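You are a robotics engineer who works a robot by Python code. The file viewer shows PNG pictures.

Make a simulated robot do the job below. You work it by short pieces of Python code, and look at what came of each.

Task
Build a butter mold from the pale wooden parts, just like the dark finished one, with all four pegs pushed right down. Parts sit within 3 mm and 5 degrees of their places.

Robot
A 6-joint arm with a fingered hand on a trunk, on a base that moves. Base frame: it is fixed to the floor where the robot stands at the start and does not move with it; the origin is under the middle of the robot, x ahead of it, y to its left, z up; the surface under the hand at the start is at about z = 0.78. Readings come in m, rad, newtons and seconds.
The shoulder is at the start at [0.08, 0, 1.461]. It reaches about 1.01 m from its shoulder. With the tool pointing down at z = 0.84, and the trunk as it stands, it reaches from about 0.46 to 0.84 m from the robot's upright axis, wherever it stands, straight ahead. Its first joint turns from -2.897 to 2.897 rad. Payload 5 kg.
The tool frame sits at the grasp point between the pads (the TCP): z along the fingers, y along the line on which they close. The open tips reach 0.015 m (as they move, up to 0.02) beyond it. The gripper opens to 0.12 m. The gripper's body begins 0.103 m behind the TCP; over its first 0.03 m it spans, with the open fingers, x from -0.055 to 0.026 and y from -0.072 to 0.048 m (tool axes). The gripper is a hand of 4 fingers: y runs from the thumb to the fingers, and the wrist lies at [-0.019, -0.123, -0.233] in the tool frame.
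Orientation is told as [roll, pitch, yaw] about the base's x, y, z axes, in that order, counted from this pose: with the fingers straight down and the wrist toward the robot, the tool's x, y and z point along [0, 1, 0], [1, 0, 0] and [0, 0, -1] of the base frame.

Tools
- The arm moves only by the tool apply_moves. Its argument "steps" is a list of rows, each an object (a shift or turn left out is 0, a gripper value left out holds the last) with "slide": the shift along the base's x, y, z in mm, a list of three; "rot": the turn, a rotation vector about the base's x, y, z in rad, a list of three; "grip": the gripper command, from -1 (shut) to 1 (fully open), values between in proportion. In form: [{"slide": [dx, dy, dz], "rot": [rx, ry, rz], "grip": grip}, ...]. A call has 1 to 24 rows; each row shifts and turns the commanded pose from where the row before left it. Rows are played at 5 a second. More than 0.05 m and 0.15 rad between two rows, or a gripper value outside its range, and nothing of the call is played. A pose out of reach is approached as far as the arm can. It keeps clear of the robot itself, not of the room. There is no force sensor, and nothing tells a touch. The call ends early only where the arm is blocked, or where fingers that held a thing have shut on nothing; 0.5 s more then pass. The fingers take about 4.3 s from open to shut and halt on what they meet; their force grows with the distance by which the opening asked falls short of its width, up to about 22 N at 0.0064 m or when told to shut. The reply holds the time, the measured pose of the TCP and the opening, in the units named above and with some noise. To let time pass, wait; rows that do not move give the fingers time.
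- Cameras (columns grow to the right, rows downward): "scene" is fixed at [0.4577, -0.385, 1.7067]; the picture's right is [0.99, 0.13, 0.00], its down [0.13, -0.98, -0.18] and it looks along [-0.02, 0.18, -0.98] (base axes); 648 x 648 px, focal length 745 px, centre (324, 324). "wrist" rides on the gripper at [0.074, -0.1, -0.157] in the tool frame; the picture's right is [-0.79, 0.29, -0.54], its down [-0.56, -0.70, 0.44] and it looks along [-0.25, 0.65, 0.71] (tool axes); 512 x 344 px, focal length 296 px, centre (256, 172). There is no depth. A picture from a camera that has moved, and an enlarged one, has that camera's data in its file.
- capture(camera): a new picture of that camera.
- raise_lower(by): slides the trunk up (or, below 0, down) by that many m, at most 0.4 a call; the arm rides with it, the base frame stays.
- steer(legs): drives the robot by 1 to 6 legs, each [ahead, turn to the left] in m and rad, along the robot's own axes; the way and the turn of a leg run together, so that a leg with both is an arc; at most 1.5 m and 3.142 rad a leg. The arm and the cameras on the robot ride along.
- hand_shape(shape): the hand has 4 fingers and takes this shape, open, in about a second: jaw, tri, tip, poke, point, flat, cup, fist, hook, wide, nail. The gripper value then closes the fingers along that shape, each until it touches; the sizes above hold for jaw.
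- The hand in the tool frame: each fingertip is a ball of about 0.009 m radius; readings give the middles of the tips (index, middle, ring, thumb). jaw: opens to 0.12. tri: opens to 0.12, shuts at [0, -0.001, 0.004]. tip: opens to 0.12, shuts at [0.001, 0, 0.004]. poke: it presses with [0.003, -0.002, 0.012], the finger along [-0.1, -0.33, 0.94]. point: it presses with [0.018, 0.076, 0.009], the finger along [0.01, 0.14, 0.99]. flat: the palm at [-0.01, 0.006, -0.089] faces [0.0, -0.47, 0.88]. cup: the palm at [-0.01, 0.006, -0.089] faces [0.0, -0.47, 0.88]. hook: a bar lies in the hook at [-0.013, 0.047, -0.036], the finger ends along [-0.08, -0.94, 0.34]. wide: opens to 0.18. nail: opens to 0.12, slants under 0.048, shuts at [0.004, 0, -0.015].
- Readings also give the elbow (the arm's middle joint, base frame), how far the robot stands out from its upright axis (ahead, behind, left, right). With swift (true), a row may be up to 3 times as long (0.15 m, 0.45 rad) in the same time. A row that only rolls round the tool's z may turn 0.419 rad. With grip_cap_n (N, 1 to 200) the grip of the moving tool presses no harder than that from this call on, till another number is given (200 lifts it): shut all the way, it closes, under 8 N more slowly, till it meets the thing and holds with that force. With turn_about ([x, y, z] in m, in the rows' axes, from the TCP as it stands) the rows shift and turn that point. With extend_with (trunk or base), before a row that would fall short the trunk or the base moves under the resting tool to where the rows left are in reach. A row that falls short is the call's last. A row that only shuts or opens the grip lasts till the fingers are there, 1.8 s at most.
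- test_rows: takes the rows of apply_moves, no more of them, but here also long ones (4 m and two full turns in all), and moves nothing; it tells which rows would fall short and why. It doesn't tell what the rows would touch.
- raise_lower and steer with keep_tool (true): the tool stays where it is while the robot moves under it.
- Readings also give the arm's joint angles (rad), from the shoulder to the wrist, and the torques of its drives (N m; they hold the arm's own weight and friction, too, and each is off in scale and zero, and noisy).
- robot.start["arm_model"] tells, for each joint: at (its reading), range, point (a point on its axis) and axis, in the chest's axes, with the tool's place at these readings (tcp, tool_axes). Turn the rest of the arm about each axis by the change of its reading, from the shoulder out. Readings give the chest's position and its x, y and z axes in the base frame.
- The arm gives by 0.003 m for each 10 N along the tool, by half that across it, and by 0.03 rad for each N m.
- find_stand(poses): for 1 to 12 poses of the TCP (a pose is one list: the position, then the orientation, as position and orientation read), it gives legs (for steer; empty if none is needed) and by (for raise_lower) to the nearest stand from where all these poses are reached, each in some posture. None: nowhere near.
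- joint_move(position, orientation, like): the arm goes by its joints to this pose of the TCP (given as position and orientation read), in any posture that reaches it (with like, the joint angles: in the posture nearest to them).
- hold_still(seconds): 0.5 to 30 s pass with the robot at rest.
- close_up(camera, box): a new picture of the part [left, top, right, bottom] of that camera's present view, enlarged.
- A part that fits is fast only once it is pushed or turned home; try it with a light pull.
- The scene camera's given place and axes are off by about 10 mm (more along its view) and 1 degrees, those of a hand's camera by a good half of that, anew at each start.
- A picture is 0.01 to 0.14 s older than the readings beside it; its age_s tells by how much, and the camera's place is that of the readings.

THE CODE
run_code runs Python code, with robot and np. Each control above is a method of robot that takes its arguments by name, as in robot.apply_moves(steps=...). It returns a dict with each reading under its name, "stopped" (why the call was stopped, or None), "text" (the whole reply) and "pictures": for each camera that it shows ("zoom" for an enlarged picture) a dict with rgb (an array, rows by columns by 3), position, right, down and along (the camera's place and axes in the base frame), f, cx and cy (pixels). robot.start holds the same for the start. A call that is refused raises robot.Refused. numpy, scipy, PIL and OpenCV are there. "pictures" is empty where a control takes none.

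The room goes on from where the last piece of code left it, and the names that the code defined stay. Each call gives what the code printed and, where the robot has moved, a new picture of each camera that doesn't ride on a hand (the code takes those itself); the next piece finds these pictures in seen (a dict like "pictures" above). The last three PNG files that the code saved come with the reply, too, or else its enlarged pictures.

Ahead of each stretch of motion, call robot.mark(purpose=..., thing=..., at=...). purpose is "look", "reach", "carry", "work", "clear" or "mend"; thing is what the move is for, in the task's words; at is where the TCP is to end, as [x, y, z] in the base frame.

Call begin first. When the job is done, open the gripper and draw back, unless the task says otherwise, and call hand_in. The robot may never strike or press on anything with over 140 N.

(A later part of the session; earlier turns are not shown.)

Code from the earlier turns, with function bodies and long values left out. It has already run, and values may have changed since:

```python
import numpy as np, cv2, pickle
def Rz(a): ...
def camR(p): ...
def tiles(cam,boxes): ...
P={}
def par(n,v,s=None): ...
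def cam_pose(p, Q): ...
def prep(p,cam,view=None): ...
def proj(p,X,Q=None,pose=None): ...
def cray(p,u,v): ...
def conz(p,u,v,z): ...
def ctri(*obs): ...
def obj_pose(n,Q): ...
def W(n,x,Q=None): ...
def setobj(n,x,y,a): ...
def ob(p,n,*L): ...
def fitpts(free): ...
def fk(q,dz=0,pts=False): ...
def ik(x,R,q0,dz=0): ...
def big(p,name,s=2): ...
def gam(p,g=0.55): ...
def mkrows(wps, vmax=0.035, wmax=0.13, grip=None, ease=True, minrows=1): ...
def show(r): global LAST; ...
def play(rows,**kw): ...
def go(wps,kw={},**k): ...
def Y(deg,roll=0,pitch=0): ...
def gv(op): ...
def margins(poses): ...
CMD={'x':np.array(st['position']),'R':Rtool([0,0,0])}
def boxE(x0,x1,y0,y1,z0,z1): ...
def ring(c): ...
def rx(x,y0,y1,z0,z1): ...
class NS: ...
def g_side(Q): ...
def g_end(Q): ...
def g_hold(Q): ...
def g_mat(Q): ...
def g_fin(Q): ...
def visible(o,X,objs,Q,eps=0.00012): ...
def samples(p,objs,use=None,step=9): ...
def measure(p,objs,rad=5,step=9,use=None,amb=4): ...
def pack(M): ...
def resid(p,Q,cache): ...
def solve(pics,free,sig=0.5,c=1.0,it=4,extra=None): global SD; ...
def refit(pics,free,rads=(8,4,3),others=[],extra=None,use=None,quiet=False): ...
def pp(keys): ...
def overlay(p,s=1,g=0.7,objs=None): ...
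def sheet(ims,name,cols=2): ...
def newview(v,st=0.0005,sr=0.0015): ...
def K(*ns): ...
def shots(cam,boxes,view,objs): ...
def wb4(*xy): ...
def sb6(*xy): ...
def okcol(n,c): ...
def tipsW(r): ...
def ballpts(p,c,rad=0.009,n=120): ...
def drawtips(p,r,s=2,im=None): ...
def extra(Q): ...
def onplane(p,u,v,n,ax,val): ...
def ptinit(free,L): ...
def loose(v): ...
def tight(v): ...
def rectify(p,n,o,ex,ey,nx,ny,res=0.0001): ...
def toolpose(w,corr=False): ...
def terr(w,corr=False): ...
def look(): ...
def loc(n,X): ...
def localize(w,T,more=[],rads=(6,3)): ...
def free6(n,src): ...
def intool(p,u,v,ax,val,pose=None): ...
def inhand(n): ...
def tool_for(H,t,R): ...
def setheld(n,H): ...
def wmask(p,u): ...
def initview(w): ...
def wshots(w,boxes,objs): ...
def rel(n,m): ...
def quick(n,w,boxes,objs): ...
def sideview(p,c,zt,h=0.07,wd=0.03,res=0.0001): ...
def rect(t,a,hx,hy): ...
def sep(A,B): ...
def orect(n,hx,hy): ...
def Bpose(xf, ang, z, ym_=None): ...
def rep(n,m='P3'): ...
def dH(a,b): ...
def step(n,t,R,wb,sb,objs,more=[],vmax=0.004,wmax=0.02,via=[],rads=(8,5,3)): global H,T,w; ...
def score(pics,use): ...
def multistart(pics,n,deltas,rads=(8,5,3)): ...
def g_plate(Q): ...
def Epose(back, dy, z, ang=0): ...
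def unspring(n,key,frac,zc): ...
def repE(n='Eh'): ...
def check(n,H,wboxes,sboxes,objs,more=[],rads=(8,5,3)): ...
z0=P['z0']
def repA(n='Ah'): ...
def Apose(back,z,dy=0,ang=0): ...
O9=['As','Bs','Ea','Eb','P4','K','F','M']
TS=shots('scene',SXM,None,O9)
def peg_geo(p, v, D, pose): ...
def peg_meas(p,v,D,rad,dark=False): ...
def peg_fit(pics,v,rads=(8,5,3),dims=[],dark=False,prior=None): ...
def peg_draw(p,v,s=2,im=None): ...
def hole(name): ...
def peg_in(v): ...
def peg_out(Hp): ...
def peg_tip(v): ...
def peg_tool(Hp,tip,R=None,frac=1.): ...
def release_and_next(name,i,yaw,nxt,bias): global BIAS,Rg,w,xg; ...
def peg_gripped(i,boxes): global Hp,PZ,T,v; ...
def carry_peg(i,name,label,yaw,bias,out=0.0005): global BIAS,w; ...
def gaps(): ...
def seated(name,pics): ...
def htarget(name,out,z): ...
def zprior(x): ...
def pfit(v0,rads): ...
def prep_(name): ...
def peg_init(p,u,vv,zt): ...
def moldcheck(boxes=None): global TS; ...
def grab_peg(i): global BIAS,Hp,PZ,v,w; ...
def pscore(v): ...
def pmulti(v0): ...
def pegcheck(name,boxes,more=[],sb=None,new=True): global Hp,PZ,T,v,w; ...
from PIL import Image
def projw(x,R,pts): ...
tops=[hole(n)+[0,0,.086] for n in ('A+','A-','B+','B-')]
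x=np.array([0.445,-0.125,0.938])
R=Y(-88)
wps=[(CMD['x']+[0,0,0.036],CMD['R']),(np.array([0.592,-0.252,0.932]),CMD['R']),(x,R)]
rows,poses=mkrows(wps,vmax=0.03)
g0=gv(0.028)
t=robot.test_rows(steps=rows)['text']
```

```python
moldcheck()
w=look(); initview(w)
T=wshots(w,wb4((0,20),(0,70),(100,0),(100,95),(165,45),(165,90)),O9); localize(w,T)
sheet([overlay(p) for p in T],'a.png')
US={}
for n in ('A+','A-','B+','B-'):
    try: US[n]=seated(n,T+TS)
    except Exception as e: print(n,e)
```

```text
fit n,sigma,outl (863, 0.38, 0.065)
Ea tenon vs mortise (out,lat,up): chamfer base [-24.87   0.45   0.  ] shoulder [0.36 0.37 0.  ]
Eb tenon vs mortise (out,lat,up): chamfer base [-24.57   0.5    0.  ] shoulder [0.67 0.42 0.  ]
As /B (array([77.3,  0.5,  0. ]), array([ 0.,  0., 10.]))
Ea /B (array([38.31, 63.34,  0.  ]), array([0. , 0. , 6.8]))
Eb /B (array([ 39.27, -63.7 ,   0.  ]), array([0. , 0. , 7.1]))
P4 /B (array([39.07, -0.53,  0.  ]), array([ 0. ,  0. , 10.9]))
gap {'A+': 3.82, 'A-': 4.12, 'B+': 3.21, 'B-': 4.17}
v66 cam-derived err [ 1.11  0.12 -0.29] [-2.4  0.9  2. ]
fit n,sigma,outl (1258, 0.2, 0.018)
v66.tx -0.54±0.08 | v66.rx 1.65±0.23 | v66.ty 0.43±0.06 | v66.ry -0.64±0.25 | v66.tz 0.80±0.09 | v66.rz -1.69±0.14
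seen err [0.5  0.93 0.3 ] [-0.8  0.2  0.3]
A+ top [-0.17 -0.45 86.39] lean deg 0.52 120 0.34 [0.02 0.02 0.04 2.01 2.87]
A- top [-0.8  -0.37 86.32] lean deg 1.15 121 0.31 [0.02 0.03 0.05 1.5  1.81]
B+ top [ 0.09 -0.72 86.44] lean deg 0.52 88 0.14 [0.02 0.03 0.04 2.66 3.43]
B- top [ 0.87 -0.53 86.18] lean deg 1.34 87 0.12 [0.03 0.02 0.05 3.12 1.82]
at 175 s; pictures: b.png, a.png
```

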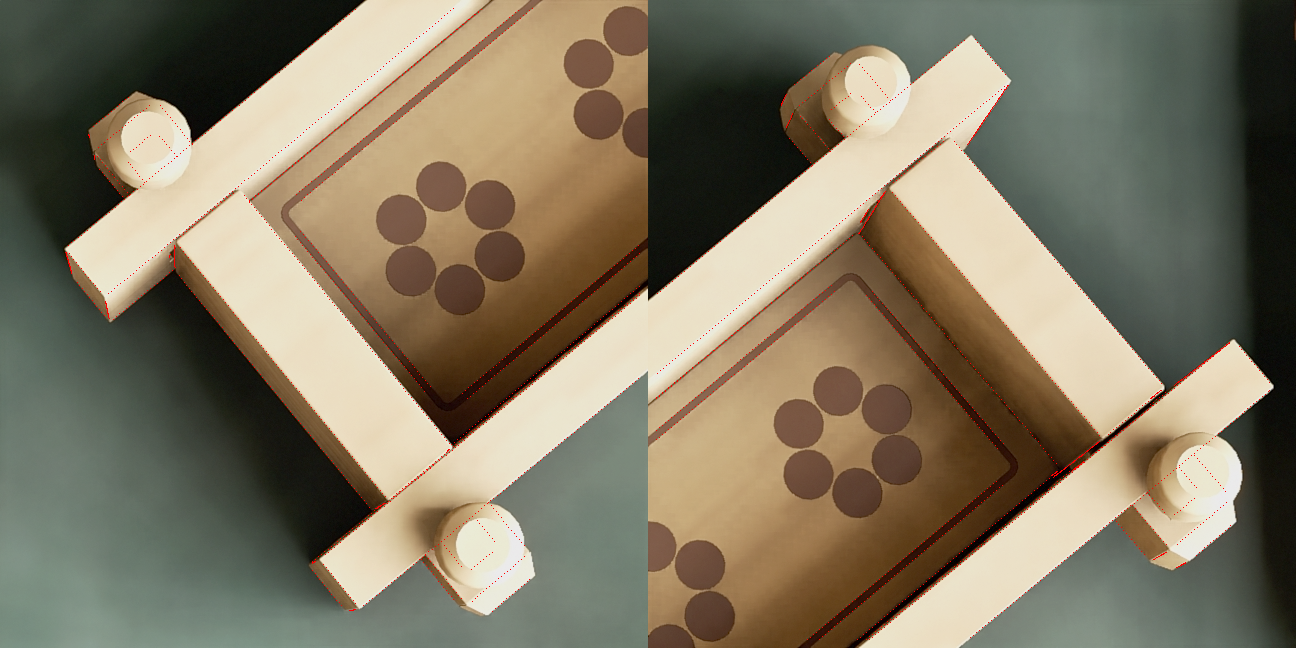

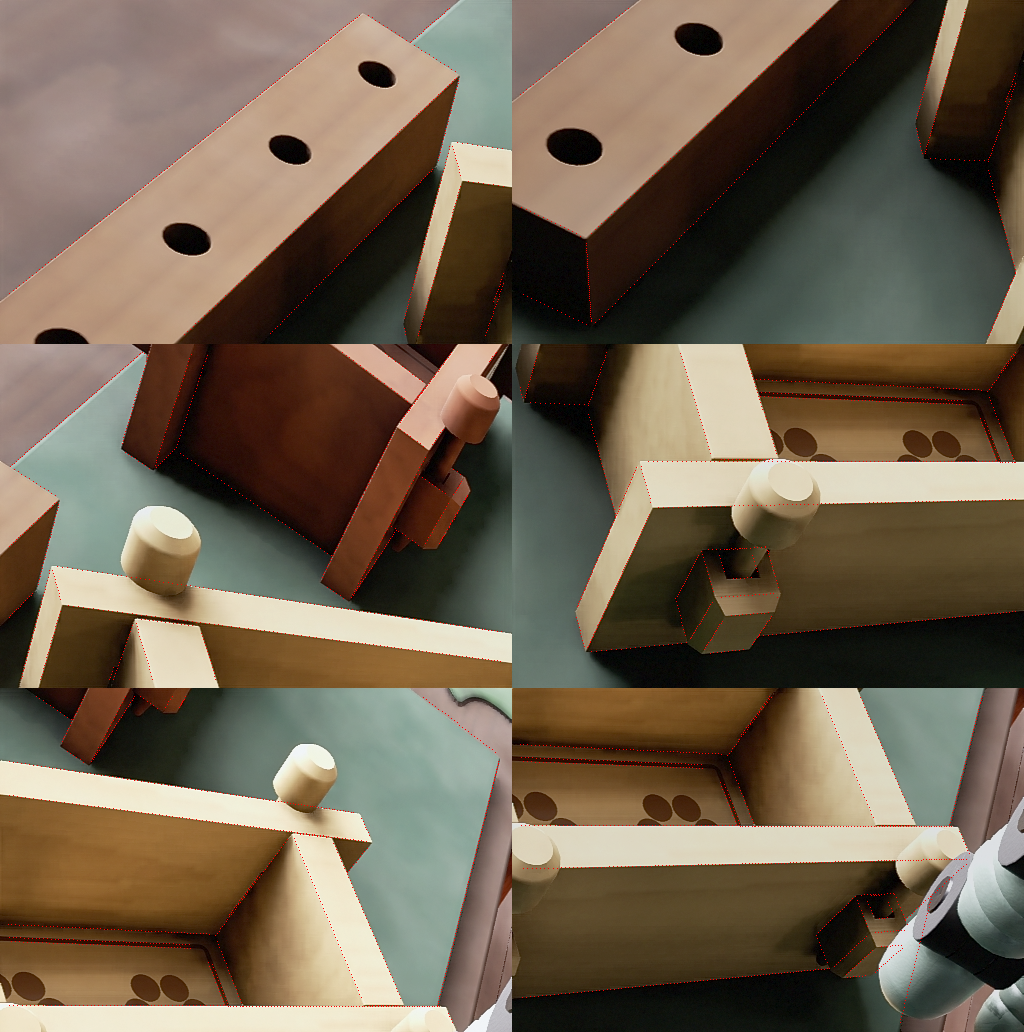

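```python
a=robot.close_up(camera='scene',box=[290,270,480,460])['pictures']['zoom']['rgb']
b=robot.close_up(camera='scene',box=[372,455,562,645])['pictures']['zoom']['rgb']
Image.fromarray(np.hstack([np.asarray(a),np.asarray(b)]).astype('uint8')).save('a.png')
print({k:round(v*1000,2) for k,v in P.items() if not k.startswith('v') and '.' not in k})
print({k:round(v*1000,2) for k,v in P.items() if k.split('.')[0] in ('As','Bs','Ea','Eb','P4','F','K')})
c=np.array([P['P4.x'],P['P4.y'],0]); Rp=Rz(P['P4.a'])
for n in ('As','Bs','Ea','Eb'):
    print(n,np.round((np.array([P[n+'.x'],P[n+'.y'],0])-c)@Rp*1000,2),round(np.degrees(P[n+'.a']-P['P4.a']),2))
for n,u in US.items(): print(n,np.round((u[:3]-c-[0,0,z0])@Rp*1000,2))
```

```text
{'stx': np.float64(6.91), 'srx': np.float64(-16.79), 'sty': np.float64(-1.5), 'sry': np.float64(5.09), 'stz': np.float64(-9.89), 'srz': np.float64(7.03), 'wtx': np.float64(-0.03), 'wrx': np.float64(0.82), 'wty': np.float64(2.37), 'wry': np.float64(-2.5), 'wtz': np.float64(11.15), 'wrz': np.float64(6.13), 'z0': np.float64(789.9), 'Ls': np.float64(88.25), 'Ts': np.float64(6.0), 'Hs': np.float64(70.18), 'ym': np.float64(63.49), 'wm': np.float64(8.57), 'zm0': np.float64(25.81), 'zm1': np.float64(50.6), 'yg': np.float64(54.79), 'zg0': np.float64(6.64), 'zg1': np.float64(14.45), 'Le': np.float64(32.0), 'Te': np.float64(7.93), 'He': np.float64(70.06), 'zt0': np.float64(26.15), 'zt1': np.float64(50.02), 'xc': np.float64(57.24), 'xh': np.float64(48.48), 'wh': np.float64(4.04), 'Wp': np.float64(31.97), 'Lp': np.float64(55.1), 'Hp': np.float64(17.84), 'xq': np.float64(37.27), 'zq1': np.float64(12.78), 'Mx': np.float64(134.46), 'My': np.float64(259.88), 'Tt': np.float64(7.99), 'xt': np.float64(61.3), 'ct': np.float64(1.93), 'yq': np.float64(53.14), 'zq0': np.float64(7.87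), 'Kx': np.float64(13.91), 'Ky': np.float64(78.14), 'Kz': np.float64(36.18), 'gapF': np.float64(0.32), 'bx': np.float64(26.21), 'by': np.float64(48.52), 'bw': np.float64(0.75)}
{'F.x': np.float64(641.52), 'F.y': np.float64(-474.39), 'F.a': np.float64(136.88), 'K.x': np.float64(653.77), 'K.y': np.float64(-224.62), 'K.a': np.float64(136.65), 'Ea.x': np.float64(483.9), 'Ea.y': np.float64(-326.36), 'Ea.a': np.float64(2385.64), 'P4.x': np.float64(527.48), 'P4.y': np.float64(-279.67), 'P4.a': np.float64(-751.91), 'Bs.x': np.float64(555.36), 'Bs.y': np.float64(-307.04), 'Bs.a': np.float64(2378.79), 'Eb.x': np.float64(570.98), 'Eb.y': np.float64(-233.86), 'Eb.a': np.float64(-755.67), 'As.x': np.float64(499.13), 'As.y': np.float64(-253.99), 'As.a': np.float64(-752.83)}
As [-38.25  -0.61   0.  ] -0.05
Bs [39.06 -0.95  0.  ] 179.38
Ea [  0.06 -63.87   0.  ] 179.77
Eb [ 0.48 63.17  0.  ] -0.22
A+ [-48.17  62.91  86.39]
A- [-49.22 -64.05  86.32]
B+ [49.05 62.27 86.44]
B- [ 49.41 -64.6   86.18]
at 175 s; pictures: a.png
```

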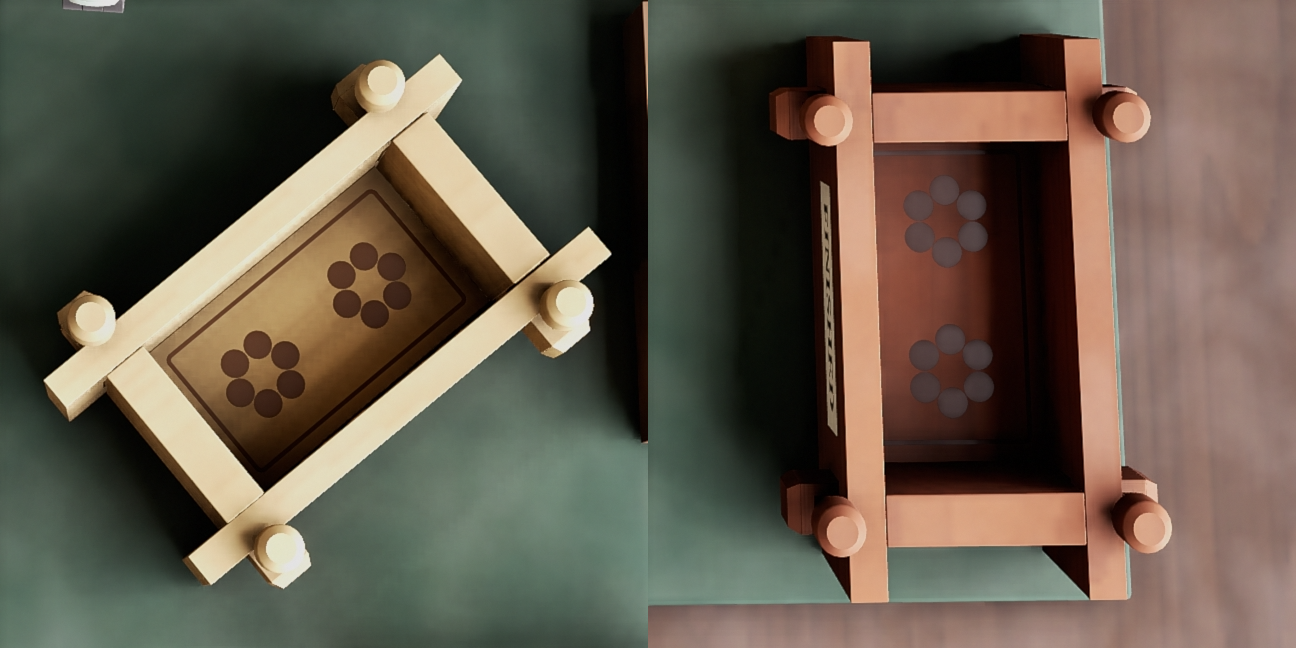

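Request:
hand_in()

```text
Handed in.
```

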